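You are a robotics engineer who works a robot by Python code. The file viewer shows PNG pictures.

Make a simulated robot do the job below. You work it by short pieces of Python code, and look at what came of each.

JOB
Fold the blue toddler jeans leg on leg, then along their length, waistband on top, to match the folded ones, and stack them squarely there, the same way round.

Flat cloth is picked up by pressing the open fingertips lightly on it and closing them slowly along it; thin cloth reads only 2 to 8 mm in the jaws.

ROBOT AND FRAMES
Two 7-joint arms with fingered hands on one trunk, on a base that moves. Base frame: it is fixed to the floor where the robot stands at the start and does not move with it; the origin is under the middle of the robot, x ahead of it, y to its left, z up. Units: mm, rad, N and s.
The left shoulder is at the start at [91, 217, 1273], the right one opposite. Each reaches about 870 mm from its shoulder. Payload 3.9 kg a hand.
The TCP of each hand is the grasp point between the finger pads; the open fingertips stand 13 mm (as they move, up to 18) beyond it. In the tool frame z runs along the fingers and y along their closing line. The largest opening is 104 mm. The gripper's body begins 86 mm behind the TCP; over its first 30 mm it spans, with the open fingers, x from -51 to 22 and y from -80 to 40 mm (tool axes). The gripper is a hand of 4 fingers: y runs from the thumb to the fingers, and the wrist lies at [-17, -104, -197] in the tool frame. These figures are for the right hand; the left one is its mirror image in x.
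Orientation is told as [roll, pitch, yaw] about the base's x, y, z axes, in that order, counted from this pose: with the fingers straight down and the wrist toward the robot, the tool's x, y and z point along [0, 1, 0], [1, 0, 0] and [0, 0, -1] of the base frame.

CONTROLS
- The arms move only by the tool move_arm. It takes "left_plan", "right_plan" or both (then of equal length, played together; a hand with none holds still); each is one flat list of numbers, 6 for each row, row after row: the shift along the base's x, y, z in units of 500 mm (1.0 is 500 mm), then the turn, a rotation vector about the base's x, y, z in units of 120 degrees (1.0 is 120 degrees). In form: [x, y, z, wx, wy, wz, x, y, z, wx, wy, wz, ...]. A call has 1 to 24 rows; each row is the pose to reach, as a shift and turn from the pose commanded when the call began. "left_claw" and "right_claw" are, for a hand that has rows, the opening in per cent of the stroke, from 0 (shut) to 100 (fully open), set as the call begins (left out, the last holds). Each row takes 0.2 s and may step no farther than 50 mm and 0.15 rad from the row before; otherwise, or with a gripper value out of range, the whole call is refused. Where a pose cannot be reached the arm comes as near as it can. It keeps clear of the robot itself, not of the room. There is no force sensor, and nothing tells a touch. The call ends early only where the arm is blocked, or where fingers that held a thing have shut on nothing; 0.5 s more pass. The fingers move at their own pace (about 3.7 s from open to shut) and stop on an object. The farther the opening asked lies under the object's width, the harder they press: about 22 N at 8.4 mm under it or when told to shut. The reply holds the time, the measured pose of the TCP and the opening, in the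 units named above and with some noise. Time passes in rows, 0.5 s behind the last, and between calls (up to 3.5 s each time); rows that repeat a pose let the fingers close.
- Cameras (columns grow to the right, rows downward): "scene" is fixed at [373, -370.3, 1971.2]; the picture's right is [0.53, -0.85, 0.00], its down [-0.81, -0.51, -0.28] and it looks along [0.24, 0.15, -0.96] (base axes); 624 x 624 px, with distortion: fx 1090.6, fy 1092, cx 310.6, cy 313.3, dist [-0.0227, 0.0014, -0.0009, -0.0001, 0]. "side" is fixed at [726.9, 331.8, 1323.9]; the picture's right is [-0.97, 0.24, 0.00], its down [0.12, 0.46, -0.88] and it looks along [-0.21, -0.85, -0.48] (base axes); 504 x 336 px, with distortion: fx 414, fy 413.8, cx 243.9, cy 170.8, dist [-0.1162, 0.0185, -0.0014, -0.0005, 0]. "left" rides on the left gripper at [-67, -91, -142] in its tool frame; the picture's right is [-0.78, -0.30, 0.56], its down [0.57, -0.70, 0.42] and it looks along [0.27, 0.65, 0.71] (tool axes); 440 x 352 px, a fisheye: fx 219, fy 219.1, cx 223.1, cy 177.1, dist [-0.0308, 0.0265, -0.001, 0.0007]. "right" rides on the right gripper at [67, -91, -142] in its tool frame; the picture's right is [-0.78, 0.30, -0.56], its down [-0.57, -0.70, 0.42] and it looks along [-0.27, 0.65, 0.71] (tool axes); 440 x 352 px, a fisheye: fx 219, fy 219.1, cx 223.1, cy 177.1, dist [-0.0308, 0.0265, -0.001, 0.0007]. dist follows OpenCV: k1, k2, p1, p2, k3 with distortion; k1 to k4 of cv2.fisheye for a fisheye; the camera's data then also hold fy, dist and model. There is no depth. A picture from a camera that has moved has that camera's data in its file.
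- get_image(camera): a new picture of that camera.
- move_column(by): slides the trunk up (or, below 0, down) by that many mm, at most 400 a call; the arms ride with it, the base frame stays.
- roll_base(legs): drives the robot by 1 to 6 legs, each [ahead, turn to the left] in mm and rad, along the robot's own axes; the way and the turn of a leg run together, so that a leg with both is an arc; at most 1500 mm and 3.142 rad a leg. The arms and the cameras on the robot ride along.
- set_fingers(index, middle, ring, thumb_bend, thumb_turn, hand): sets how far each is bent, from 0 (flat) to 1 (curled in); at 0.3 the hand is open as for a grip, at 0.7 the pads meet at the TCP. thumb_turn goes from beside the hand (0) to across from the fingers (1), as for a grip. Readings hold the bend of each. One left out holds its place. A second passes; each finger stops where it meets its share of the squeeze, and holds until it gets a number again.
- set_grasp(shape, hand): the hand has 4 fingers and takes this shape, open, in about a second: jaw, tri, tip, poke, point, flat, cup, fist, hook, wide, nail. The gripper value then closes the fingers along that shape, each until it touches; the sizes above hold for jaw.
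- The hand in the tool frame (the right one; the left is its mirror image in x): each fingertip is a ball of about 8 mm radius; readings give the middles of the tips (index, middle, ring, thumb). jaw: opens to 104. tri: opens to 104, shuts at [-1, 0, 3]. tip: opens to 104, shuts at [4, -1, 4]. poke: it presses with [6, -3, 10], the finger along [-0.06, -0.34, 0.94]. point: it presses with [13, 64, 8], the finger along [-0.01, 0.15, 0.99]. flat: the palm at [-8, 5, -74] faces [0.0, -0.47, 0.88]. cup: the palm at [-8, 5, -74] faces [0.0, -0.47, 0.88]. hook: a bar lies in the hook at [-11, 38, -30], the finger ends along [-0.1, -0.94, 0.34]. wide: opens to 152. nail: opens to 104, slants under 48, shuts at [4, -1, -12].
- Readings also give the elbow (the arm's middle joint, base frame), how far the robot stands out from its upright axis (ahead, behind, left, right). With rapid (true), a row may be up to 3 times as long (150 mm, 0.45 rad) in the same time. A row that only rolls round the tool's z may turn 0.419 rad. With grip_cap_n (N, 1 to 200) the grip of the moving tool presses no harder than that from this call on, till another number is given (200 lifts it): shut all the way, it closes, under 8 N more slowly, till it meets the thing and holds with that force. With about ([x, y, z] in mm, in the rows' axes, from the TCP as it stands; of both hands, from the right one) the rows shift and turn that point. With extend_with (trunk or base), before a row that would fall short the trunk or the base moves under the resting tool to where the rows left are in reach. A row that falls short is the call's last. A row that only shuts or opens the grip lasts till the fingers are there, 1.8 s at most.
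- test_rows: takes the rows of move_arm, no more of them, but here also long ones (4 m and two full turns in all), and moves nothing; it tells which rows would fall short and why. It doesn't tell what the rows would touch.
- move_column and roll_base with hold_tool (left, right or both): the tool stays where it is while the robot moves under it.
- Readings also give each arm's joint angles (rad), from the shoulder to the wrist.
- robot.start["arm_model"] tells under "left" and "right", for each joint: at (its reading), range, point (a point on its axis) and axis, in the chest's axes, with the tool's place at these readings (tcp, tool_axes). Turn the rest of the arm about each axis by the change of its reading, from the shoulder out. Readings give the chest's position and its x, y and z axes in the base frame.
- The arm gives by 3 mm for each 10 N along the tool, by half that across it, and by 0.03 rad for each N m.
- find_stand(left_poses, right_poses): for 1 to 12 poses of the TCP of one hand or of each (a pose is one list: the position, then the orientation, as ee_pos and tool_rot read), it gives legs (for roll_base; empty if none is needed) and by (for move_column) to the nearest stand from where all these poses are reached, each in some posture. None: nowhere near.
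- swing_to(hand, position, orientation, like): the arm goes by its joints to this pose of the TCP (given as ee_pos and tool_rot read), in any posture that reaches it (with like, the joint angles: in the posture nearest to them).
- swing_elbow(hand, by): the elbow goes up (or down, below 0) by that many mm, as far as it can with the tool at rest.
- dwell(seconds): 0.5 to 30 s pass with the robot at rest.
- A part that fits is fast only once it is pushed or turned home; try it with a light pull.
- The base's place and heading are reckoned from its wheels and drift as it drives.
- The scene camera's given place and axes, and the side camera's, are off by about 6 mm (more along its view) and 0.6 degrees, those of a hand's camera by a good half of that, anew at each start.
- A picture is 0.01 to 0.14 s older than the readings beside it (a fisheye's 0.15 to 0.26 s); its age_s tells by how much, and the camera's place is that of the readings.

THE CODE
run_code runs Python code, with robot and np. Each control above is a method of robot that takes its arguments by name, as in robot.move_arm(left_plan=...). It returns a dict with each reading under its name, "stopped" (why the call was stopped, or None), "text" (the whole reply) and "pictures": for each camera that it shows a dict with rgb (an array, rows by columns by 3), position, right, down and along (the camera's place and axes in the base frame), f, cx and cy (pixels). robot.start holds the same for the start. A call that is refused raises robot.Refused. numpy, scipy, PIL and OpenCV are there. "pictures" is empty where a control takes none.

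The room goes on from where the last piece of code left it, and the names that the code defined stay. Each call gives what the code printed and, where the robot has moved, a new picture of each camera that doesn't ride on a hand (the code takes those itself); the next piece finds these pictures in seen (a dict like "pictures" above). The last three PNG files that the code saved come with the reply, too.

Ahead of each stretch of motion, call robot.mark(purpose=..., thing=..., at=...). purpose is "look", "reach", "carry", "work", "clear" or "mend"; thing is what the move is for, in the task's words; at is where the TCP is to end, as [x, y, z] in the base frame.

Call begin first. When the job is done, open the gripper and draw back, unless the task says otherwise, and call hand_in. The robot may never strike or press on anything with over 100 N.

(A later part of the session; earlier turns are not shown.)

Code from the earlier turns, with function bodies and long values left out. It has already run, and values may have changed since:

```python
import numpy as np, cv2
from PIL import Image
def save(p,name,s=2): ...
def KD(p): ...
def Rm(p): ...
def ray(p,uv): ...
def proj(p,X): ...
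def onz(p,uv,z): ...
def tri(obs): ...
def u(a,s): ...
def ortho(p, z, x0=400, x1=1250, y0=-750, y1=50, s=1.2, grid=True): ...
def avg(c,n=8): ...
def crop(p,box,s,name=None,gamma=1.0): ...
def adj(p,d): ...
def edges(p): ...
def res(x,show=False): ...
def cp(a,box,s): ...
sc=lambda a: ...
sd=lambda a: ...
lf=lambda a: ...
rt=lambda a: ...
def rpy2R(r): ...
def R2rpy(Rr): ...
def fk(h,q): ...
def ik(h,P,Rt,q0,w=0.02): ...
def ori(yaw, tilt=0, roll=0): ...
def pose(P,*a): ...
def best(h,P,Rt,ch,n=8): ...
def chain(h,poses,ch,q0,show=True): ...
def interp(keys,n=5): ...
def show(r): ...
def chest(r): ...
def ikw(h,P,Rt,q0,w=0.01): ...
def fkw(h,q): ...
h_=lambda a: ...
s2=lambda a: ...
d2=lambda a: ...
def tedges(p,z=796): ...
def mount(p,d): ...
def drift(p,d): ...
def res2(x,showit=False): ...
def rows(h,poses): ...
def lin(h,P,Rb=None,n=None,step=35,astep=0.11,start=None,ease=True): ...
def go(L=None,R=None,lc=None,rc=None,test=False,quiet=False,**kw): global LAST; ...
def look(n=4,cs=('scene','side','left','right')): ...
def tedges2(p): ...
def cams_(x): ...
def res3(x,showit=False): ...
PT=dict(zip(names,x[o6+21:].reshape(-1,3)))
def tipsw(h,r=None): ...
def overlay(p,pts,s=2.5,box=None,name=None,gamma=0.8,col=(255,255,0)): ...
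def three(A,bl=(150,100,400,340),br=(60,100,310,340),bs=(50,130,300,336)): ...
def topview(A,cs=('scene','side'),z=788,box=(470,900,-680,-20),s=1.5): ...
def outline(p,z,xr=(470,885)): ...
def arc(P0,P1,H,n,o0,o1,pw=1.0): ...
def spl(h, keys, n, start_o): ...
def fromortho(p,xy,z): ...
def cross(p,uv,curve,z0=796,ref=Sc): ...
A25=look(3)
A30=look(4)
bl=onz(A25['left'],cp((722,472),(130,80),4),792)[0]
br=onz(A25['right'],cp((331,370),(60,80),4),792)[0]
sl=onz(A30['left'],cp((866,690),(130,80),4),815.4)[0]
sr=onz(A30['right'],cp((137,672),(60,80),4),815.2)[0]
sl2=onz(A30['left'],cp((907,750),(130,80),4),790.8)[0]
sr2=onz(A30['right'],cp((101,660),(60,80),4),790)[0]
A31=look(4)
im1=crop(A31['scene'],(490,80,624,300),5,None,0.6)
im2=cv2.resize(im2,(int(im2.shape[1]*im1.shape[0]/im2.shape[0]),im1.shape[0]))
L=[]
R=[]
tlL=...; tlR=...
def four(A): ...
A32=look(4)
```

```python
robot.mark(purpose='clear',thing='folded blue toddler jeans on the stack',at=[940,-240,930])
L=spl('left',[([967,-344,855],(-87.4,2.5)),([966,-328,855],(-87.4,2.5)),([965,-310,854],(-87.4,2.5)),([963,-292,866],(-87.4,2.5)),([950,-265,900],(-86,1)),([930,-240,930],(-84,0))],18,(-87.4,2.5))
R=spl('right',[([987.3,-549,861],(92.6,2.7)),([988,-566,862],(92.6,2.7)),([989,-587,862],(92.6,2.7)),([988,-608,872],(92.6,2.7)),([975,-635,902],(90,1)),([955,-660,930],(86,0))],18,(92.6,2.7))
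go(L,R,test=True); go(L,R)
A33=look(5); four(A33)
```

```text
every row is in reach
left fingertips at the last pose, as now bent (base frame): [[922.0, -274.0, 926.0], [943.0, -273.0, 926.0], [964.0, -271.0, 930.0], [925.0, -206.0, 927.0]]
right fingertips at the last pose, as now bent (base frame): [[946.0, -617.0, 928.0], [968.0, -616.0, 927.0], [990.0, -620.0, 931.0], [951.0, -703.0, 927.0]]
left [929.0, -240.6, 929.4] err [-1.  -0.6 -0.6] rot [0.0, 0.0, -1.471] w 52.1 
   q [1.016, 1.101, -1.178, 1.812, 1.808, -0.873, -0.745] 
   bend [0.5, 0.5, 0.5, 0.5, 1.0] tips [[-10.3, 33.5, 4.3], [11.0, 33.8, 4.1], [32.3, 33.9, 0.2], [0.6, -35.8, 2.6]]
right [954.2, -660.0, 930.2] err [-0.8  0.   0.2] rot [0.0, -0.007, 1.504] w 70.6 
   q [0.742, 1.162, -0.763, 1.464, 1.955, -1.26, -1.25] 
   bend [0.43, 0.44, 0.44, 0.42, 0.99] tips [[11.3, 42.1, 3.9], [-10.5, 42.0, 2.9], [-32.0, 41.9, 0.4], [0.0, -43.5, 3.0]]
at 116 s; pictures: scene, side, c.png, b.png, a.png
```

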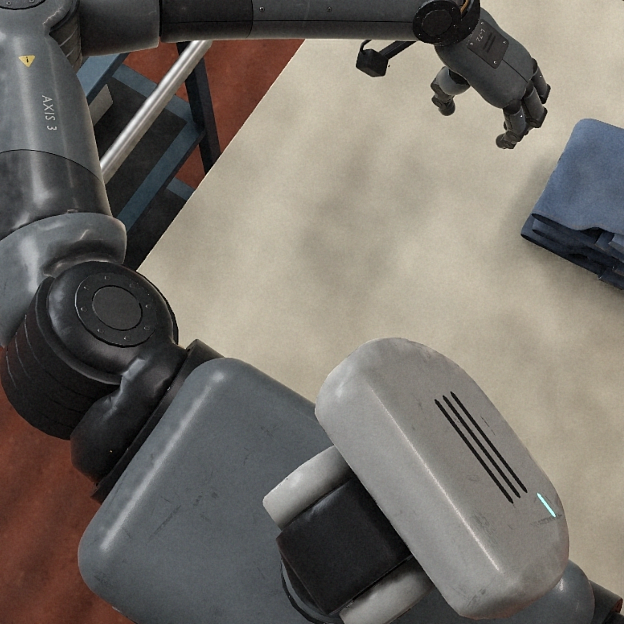

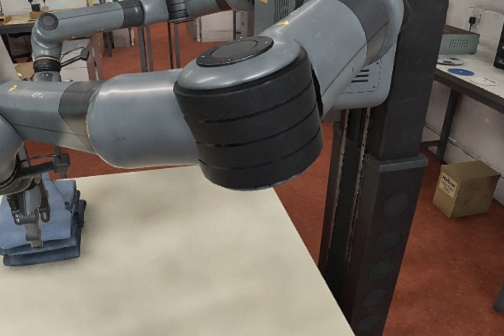

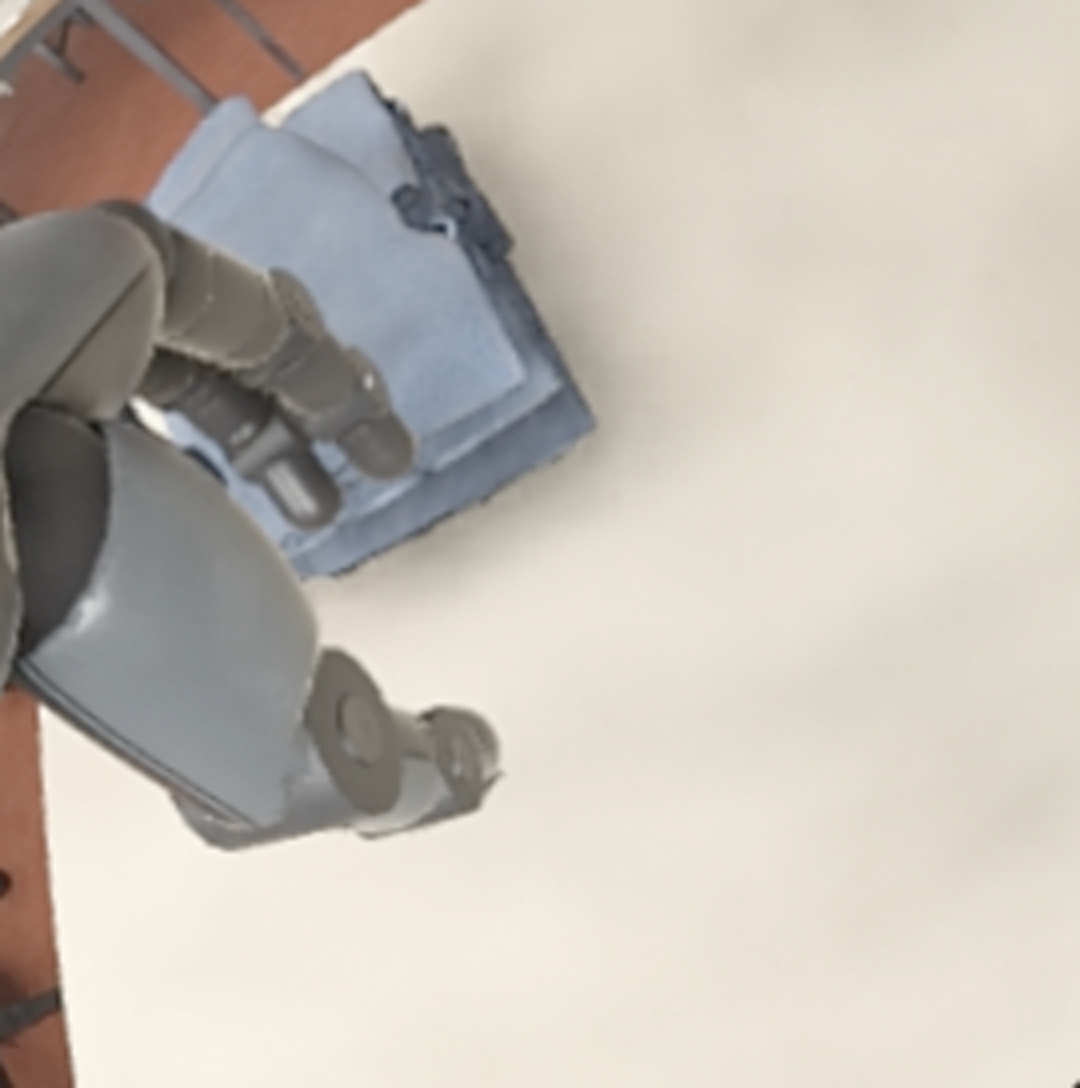

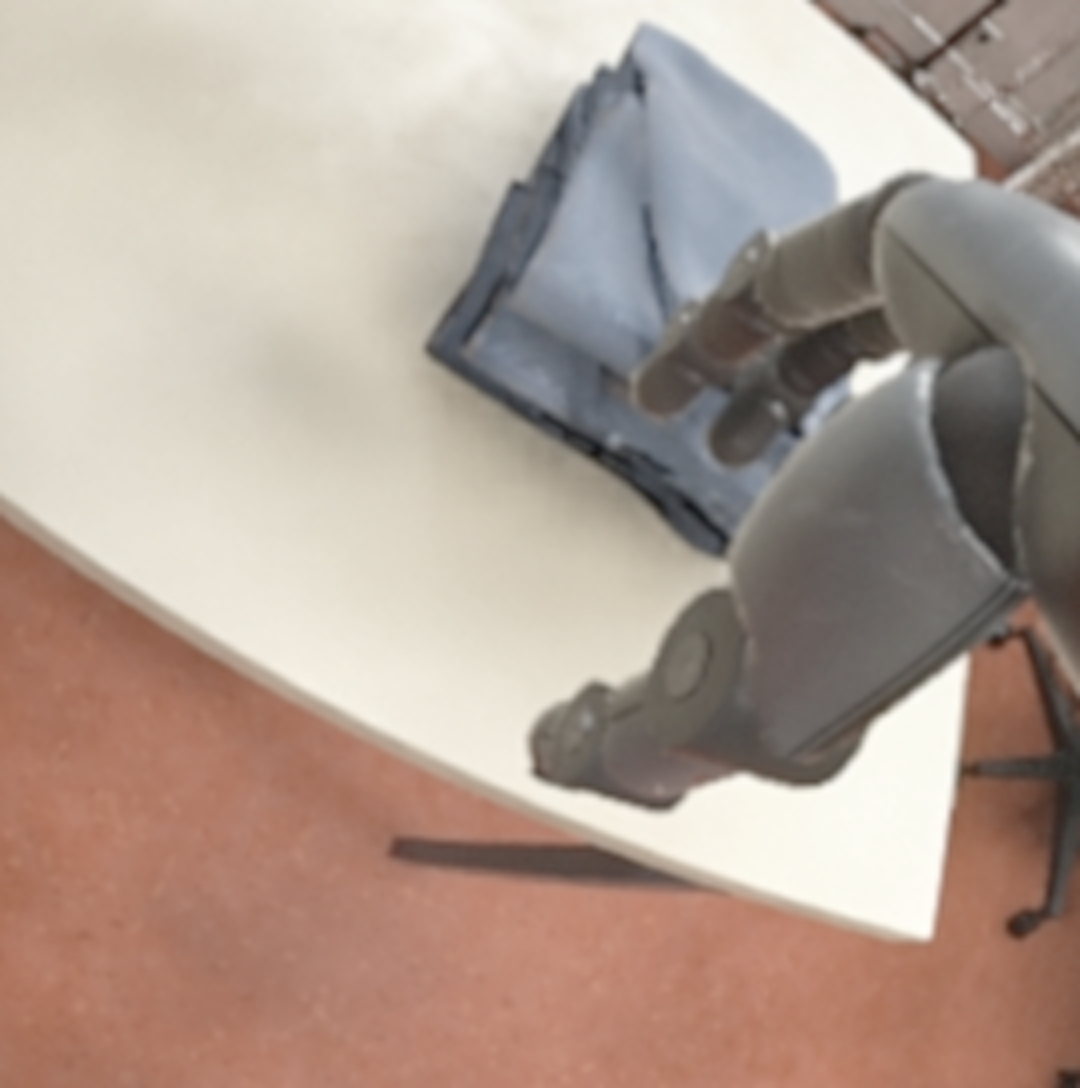

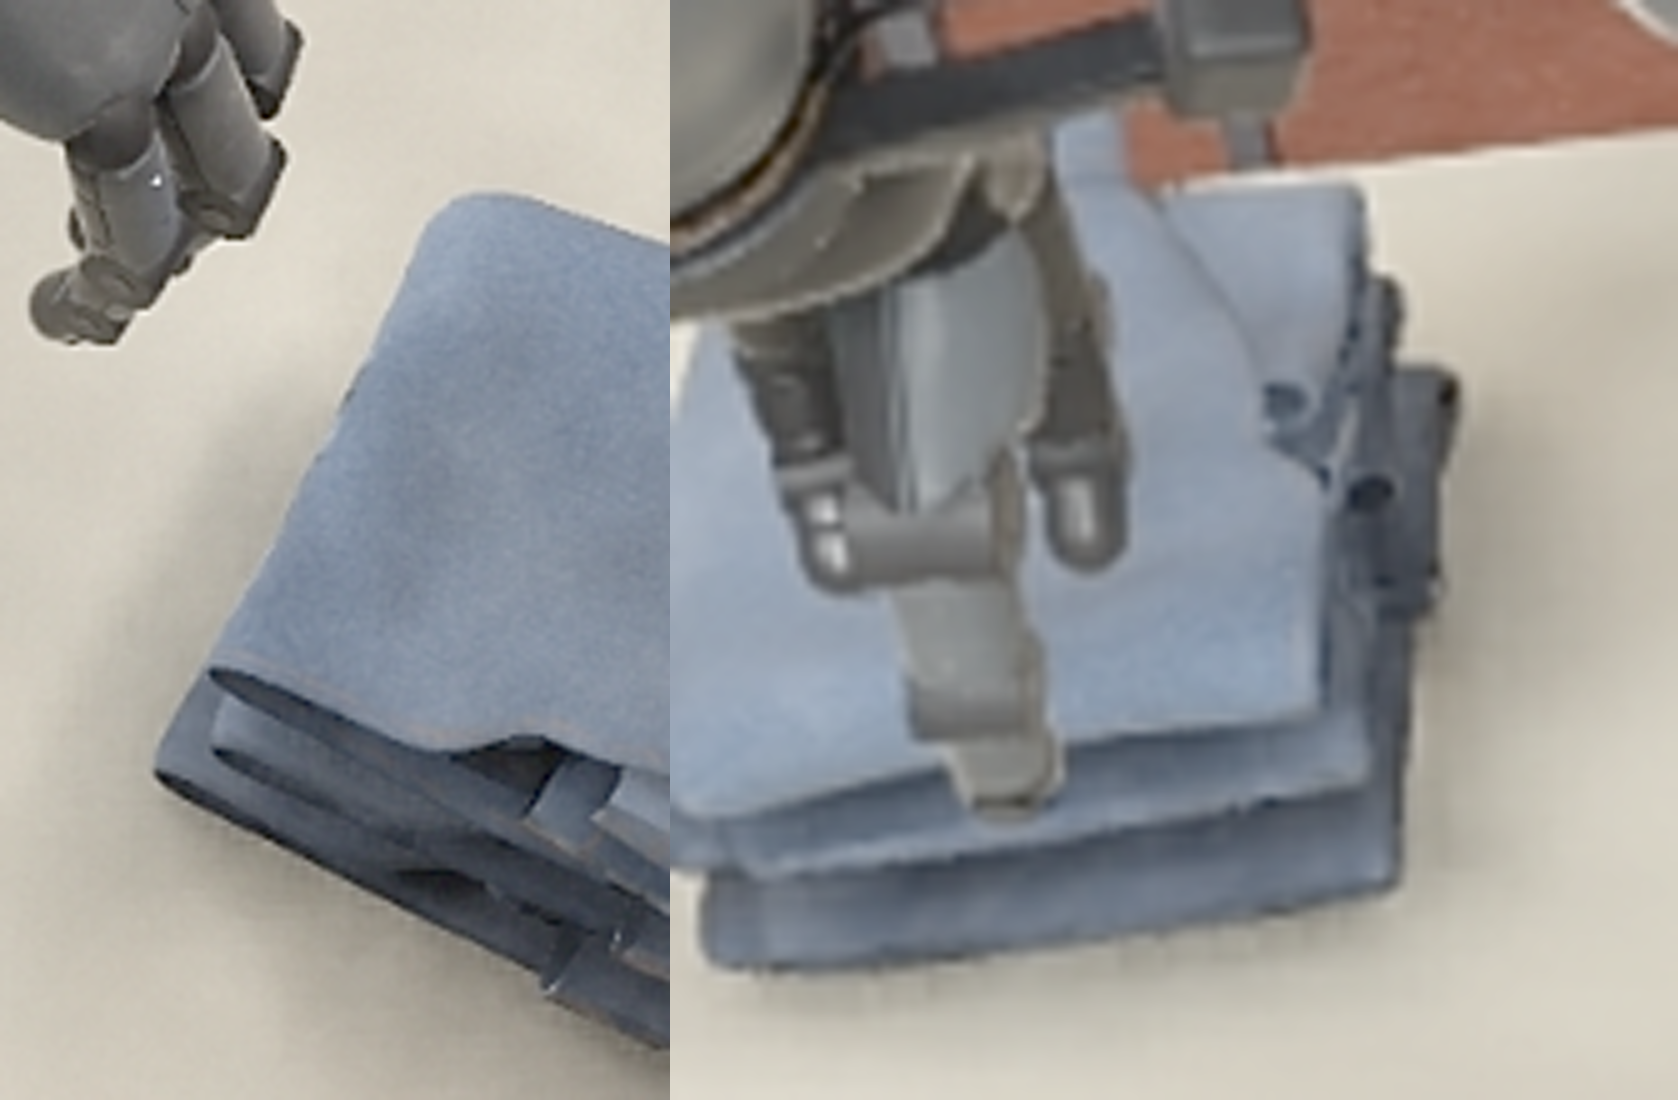

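```python
robot.mark(purpose='clear',thing='stack of folded jeans',at=[830,-160,980])
L=lin('left',[840,-165,975],ori(-15,0),n=14); R=lin('right',[850,-640,975],ori(15,0),n=14)
t=go(L,R,test=True)
if 'every row' in t['text']:
    go(L,R,lc=100,rc=100)
A34=look(6); save(A34['left'],'c.png',3); save(A34['right'],'b.png',3); crop(A34['side'],(0,160,110,280),9,'a.png',0.6);
```

```text
every row is in reach
left fingertips at the last pose, as now bent (base frame): [[869.0, -184.0, 971.0], [874.0, -164.0, 971.0], [880.0, -143.0, 975.0], [805.0, -156.0, 972.0]]
right fingertips at the last pose, as now bent (base frame): [[887.0, -618.0, 972.0], [892.0, -639.0, 973.0], [898.0, -661.0, 976.0], [806.0, -651.0, 972.0]]
left [838.7, -165.0, 975.1] err [-1.3  0.   0.1] rot [-0.004, -0.002, -0.265] w 97.2 
   q [0.546, 1.583, -1.016, 2.51, 0.557, -0.895, 1.192] 
   bend [0.3, 0.3, 0.3, 0.34, 0.98] tips [[-12.1, 57.5, 3.0], [11.0, 59.8, 4.4], [35.4, 60.0, 0.4], [0.4, -59.6, 1.4]]
right [848.9, -639.3, 976.1] err [-1.1  0.7  1.1] rot [-0.004, -0.003, 0.262] w 95.1 
   q [0.216, 1.827, -0.709, 2.416, 0.724, -0.586, 1.038] 
   bend [0.3, 0.3, 0.3, 0.34, 0.98] tips [[12.4, 58.6, 2.9], [-10.9, 60.2, 4.1], [-35.1, 60.1, 0.8], [0.4, -60.0, 1.1]]
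at 130 s; pictures: scene, side, c.png, b.png, a.png
```

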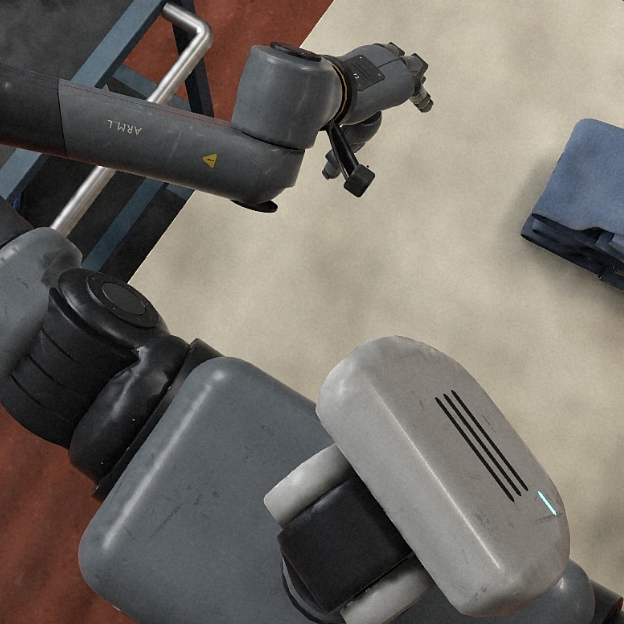

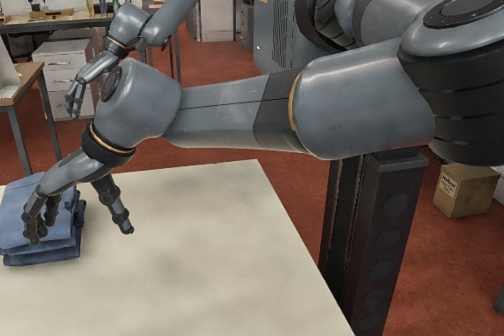

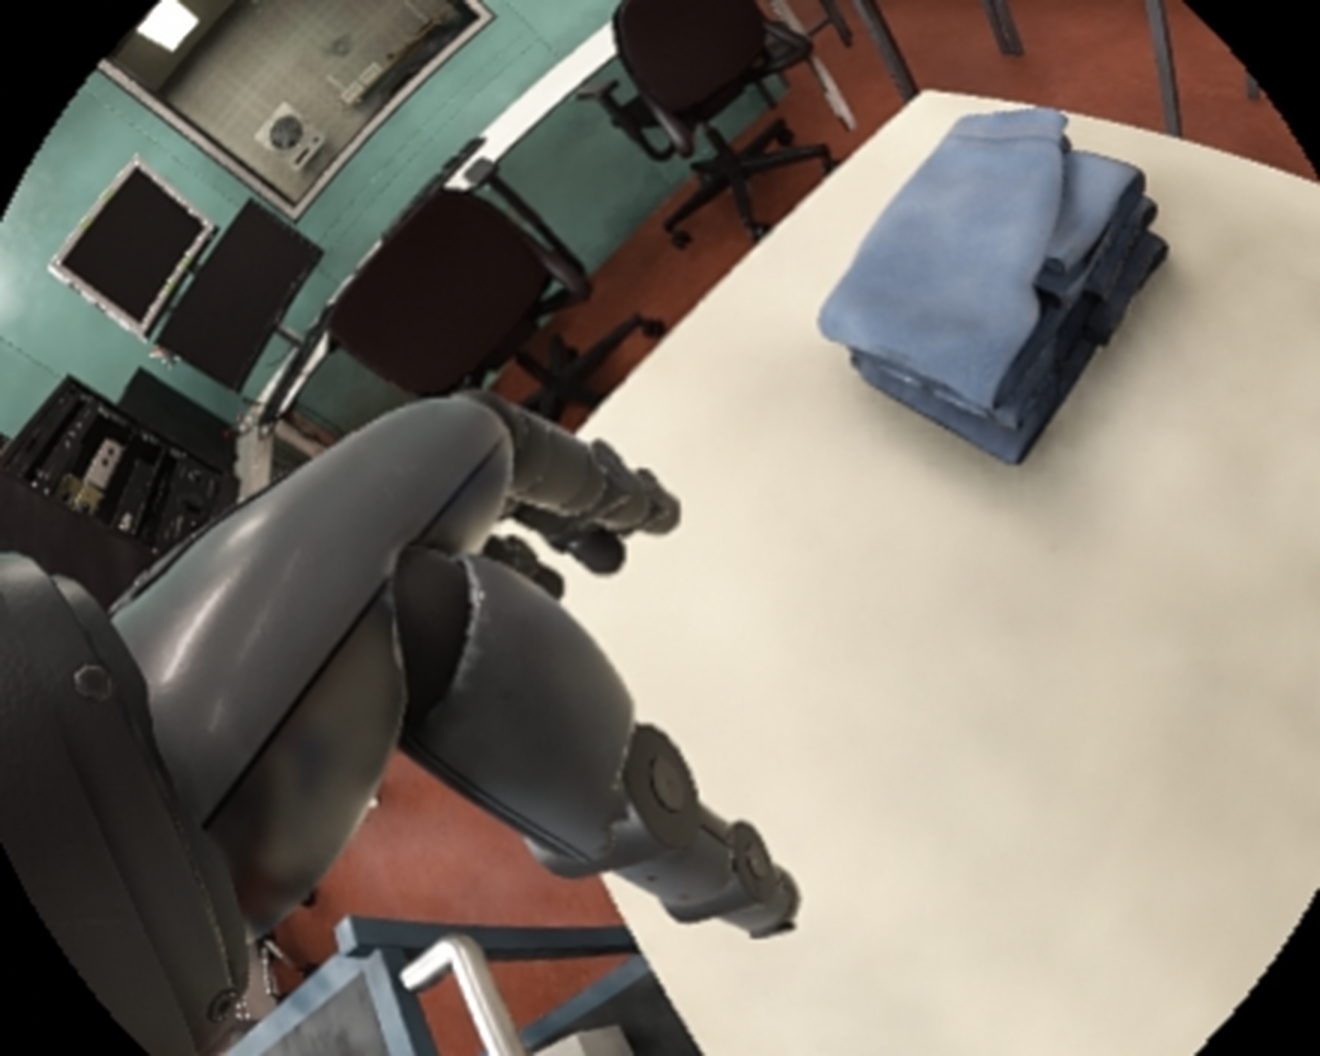

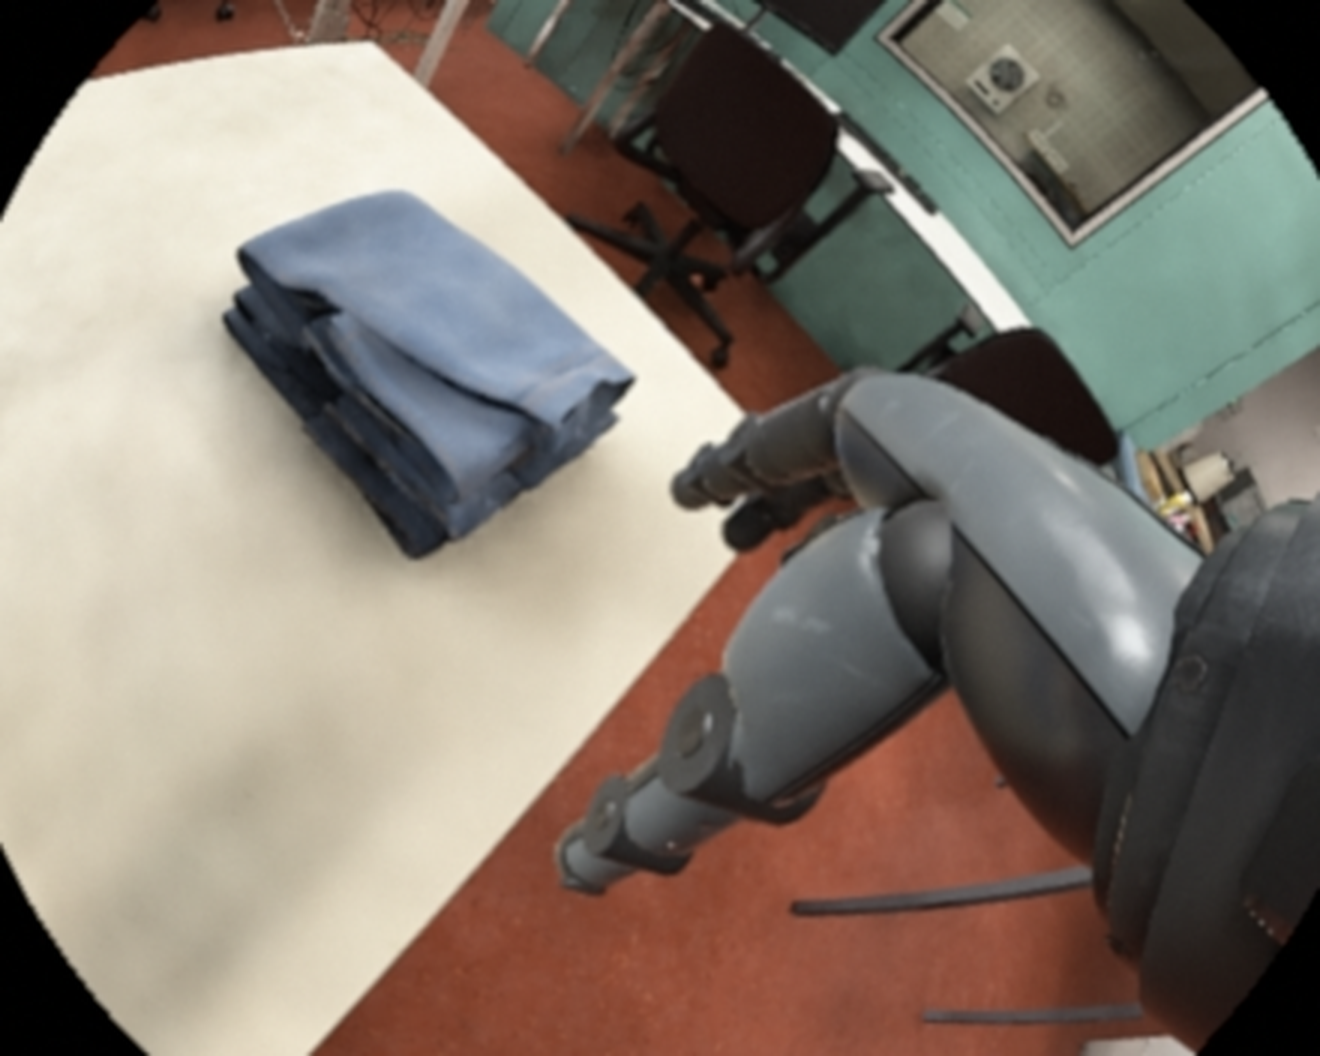

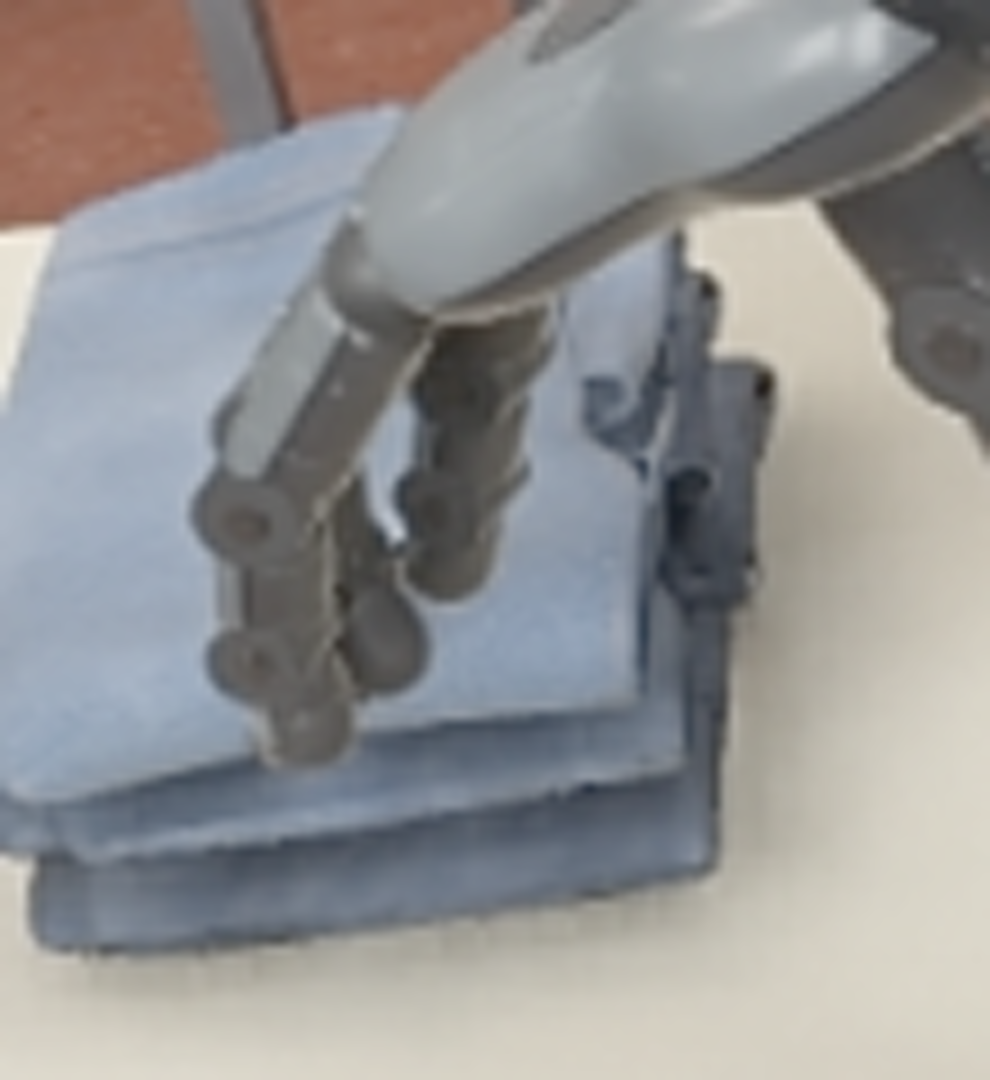

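```python
l3=lambda a:(A34['left'],u(a,3)); r3=lambda a:(A34['right'],u(a,3)); d3=lambda a:(A34['side'],cp(a,(0,160),9)); s3=lambda a:(A33['scene'],cp(a,(490,80),5))
print('new near-left ',tri([l3((993,405)),r3((237,250)),d3((637,700)),s3((207,672))]))
print('old near-left ',tri([l3((1020,428)),r3((234,295)),d3((683,762)),s3((212,748))]),PT['sTNL'])
print('new near-right',tri([l3((1143,176)),r3((458,497))]))
print('old near-right',tri([l3((1157,207)),r3((450,538))]),PT['sTNR'])
print('bottom near-left',tri([l3((1016,463)),r3((223,320)),d3((718,865)),s3((155,772))]),PT['sBNL'])
print('new band far  ',tri([l3((962,117)),r3((635,379)),d3((65,213))]),PT['sW2'])
print('new band near ',tri([l3((1064,112)),r3((562,420))]),PT['sW1'])
print('new far-left  ',tri([l3((820,322)),r3((400,192)),s3((460,197))]),PT['sFL'])
crop(A34['left'],(260,25,400,165),7,'a.png',0.65); crop(A34['right'],(65,55,220,195),7,'b.png',0.65);
```

```text
new near-left  (array([ 903.9, -337.6,  839. ]), [array([-1.2,  0.7]), array([-1.2,  1.4]), array([-0.7, -1.1]), array([ 0.5, -0.2])])
old near-left  (array([ 899.4, -347.3,  812.5]), [array([-1.9, -0.4]), array([-1.2,  1.1]), array([-0.1, -0.6]), array([0.4, 0.7])]) [ 899.3 -345.7  815.4]
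new near-right (array([ 913.8, -542.9,  844.7]), [array([-0.1, -0.1]), array([-0.2,  0.2])])
old near-right (array([ 910.7, -552. ,  814.9]), [array([-0.5, -0.4]), array([-0.6,  0.5])]) [ 911.4 -550.4  815.2]
bottom near-left (array([ 897.7, -339.6,  787.3]), [array([-0.4, -0.1]), array([-0.9, -0.2]), array([-0.9,  0.3]), array([1. , 1.5])]) [ 896.6 -337.7  790.8]
new band far   (array([1064.9, -548.3,  855.9]), [array([-0.2,  0.2]), array([ 0.4, -0.1]), array([0.5, 0. ])]) [1065.1 -554.6  819.9]
new band near  (array([ 970.2, -548.6,  877.5]), [array([-0.2, -0.2]), array([-0.3,  0.3])]) [ 963.3 -558.6  828.3]
new far-left   (array([1035.8, -333. ,  843.2]), [array([-0.7,  0.3]), array([-0.7, -0. ]), array([1.9, 0.6])]) [1047.7 -345.1  814.6]
at 130 s; pictures: a.png, b.png
```

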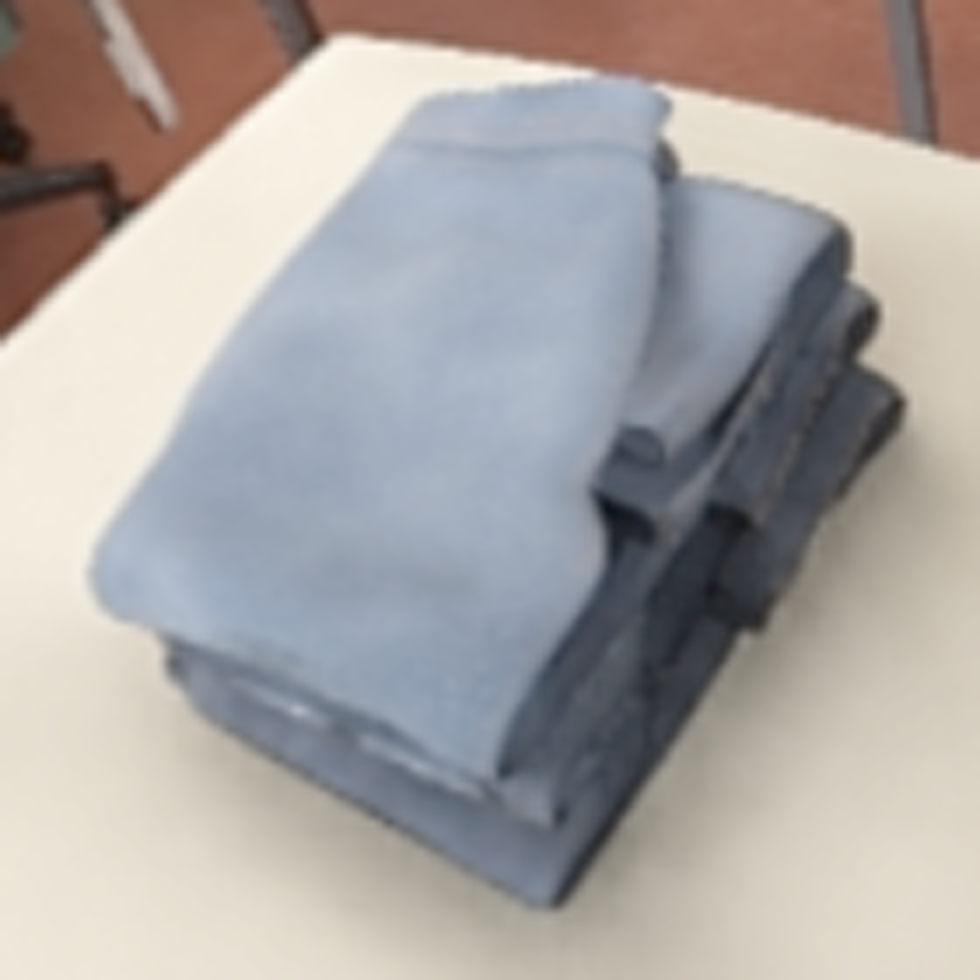

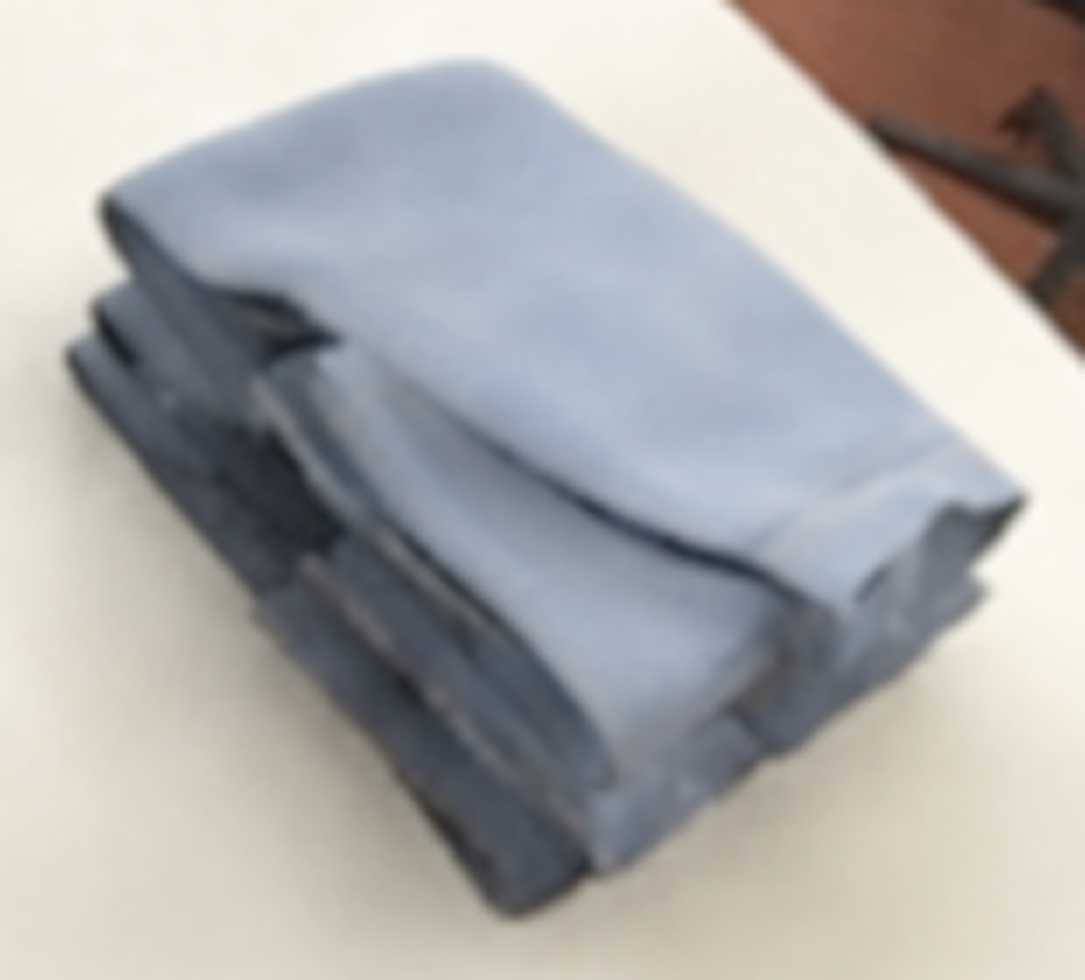

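Request:
hand_in()

```text
Handed in.
```

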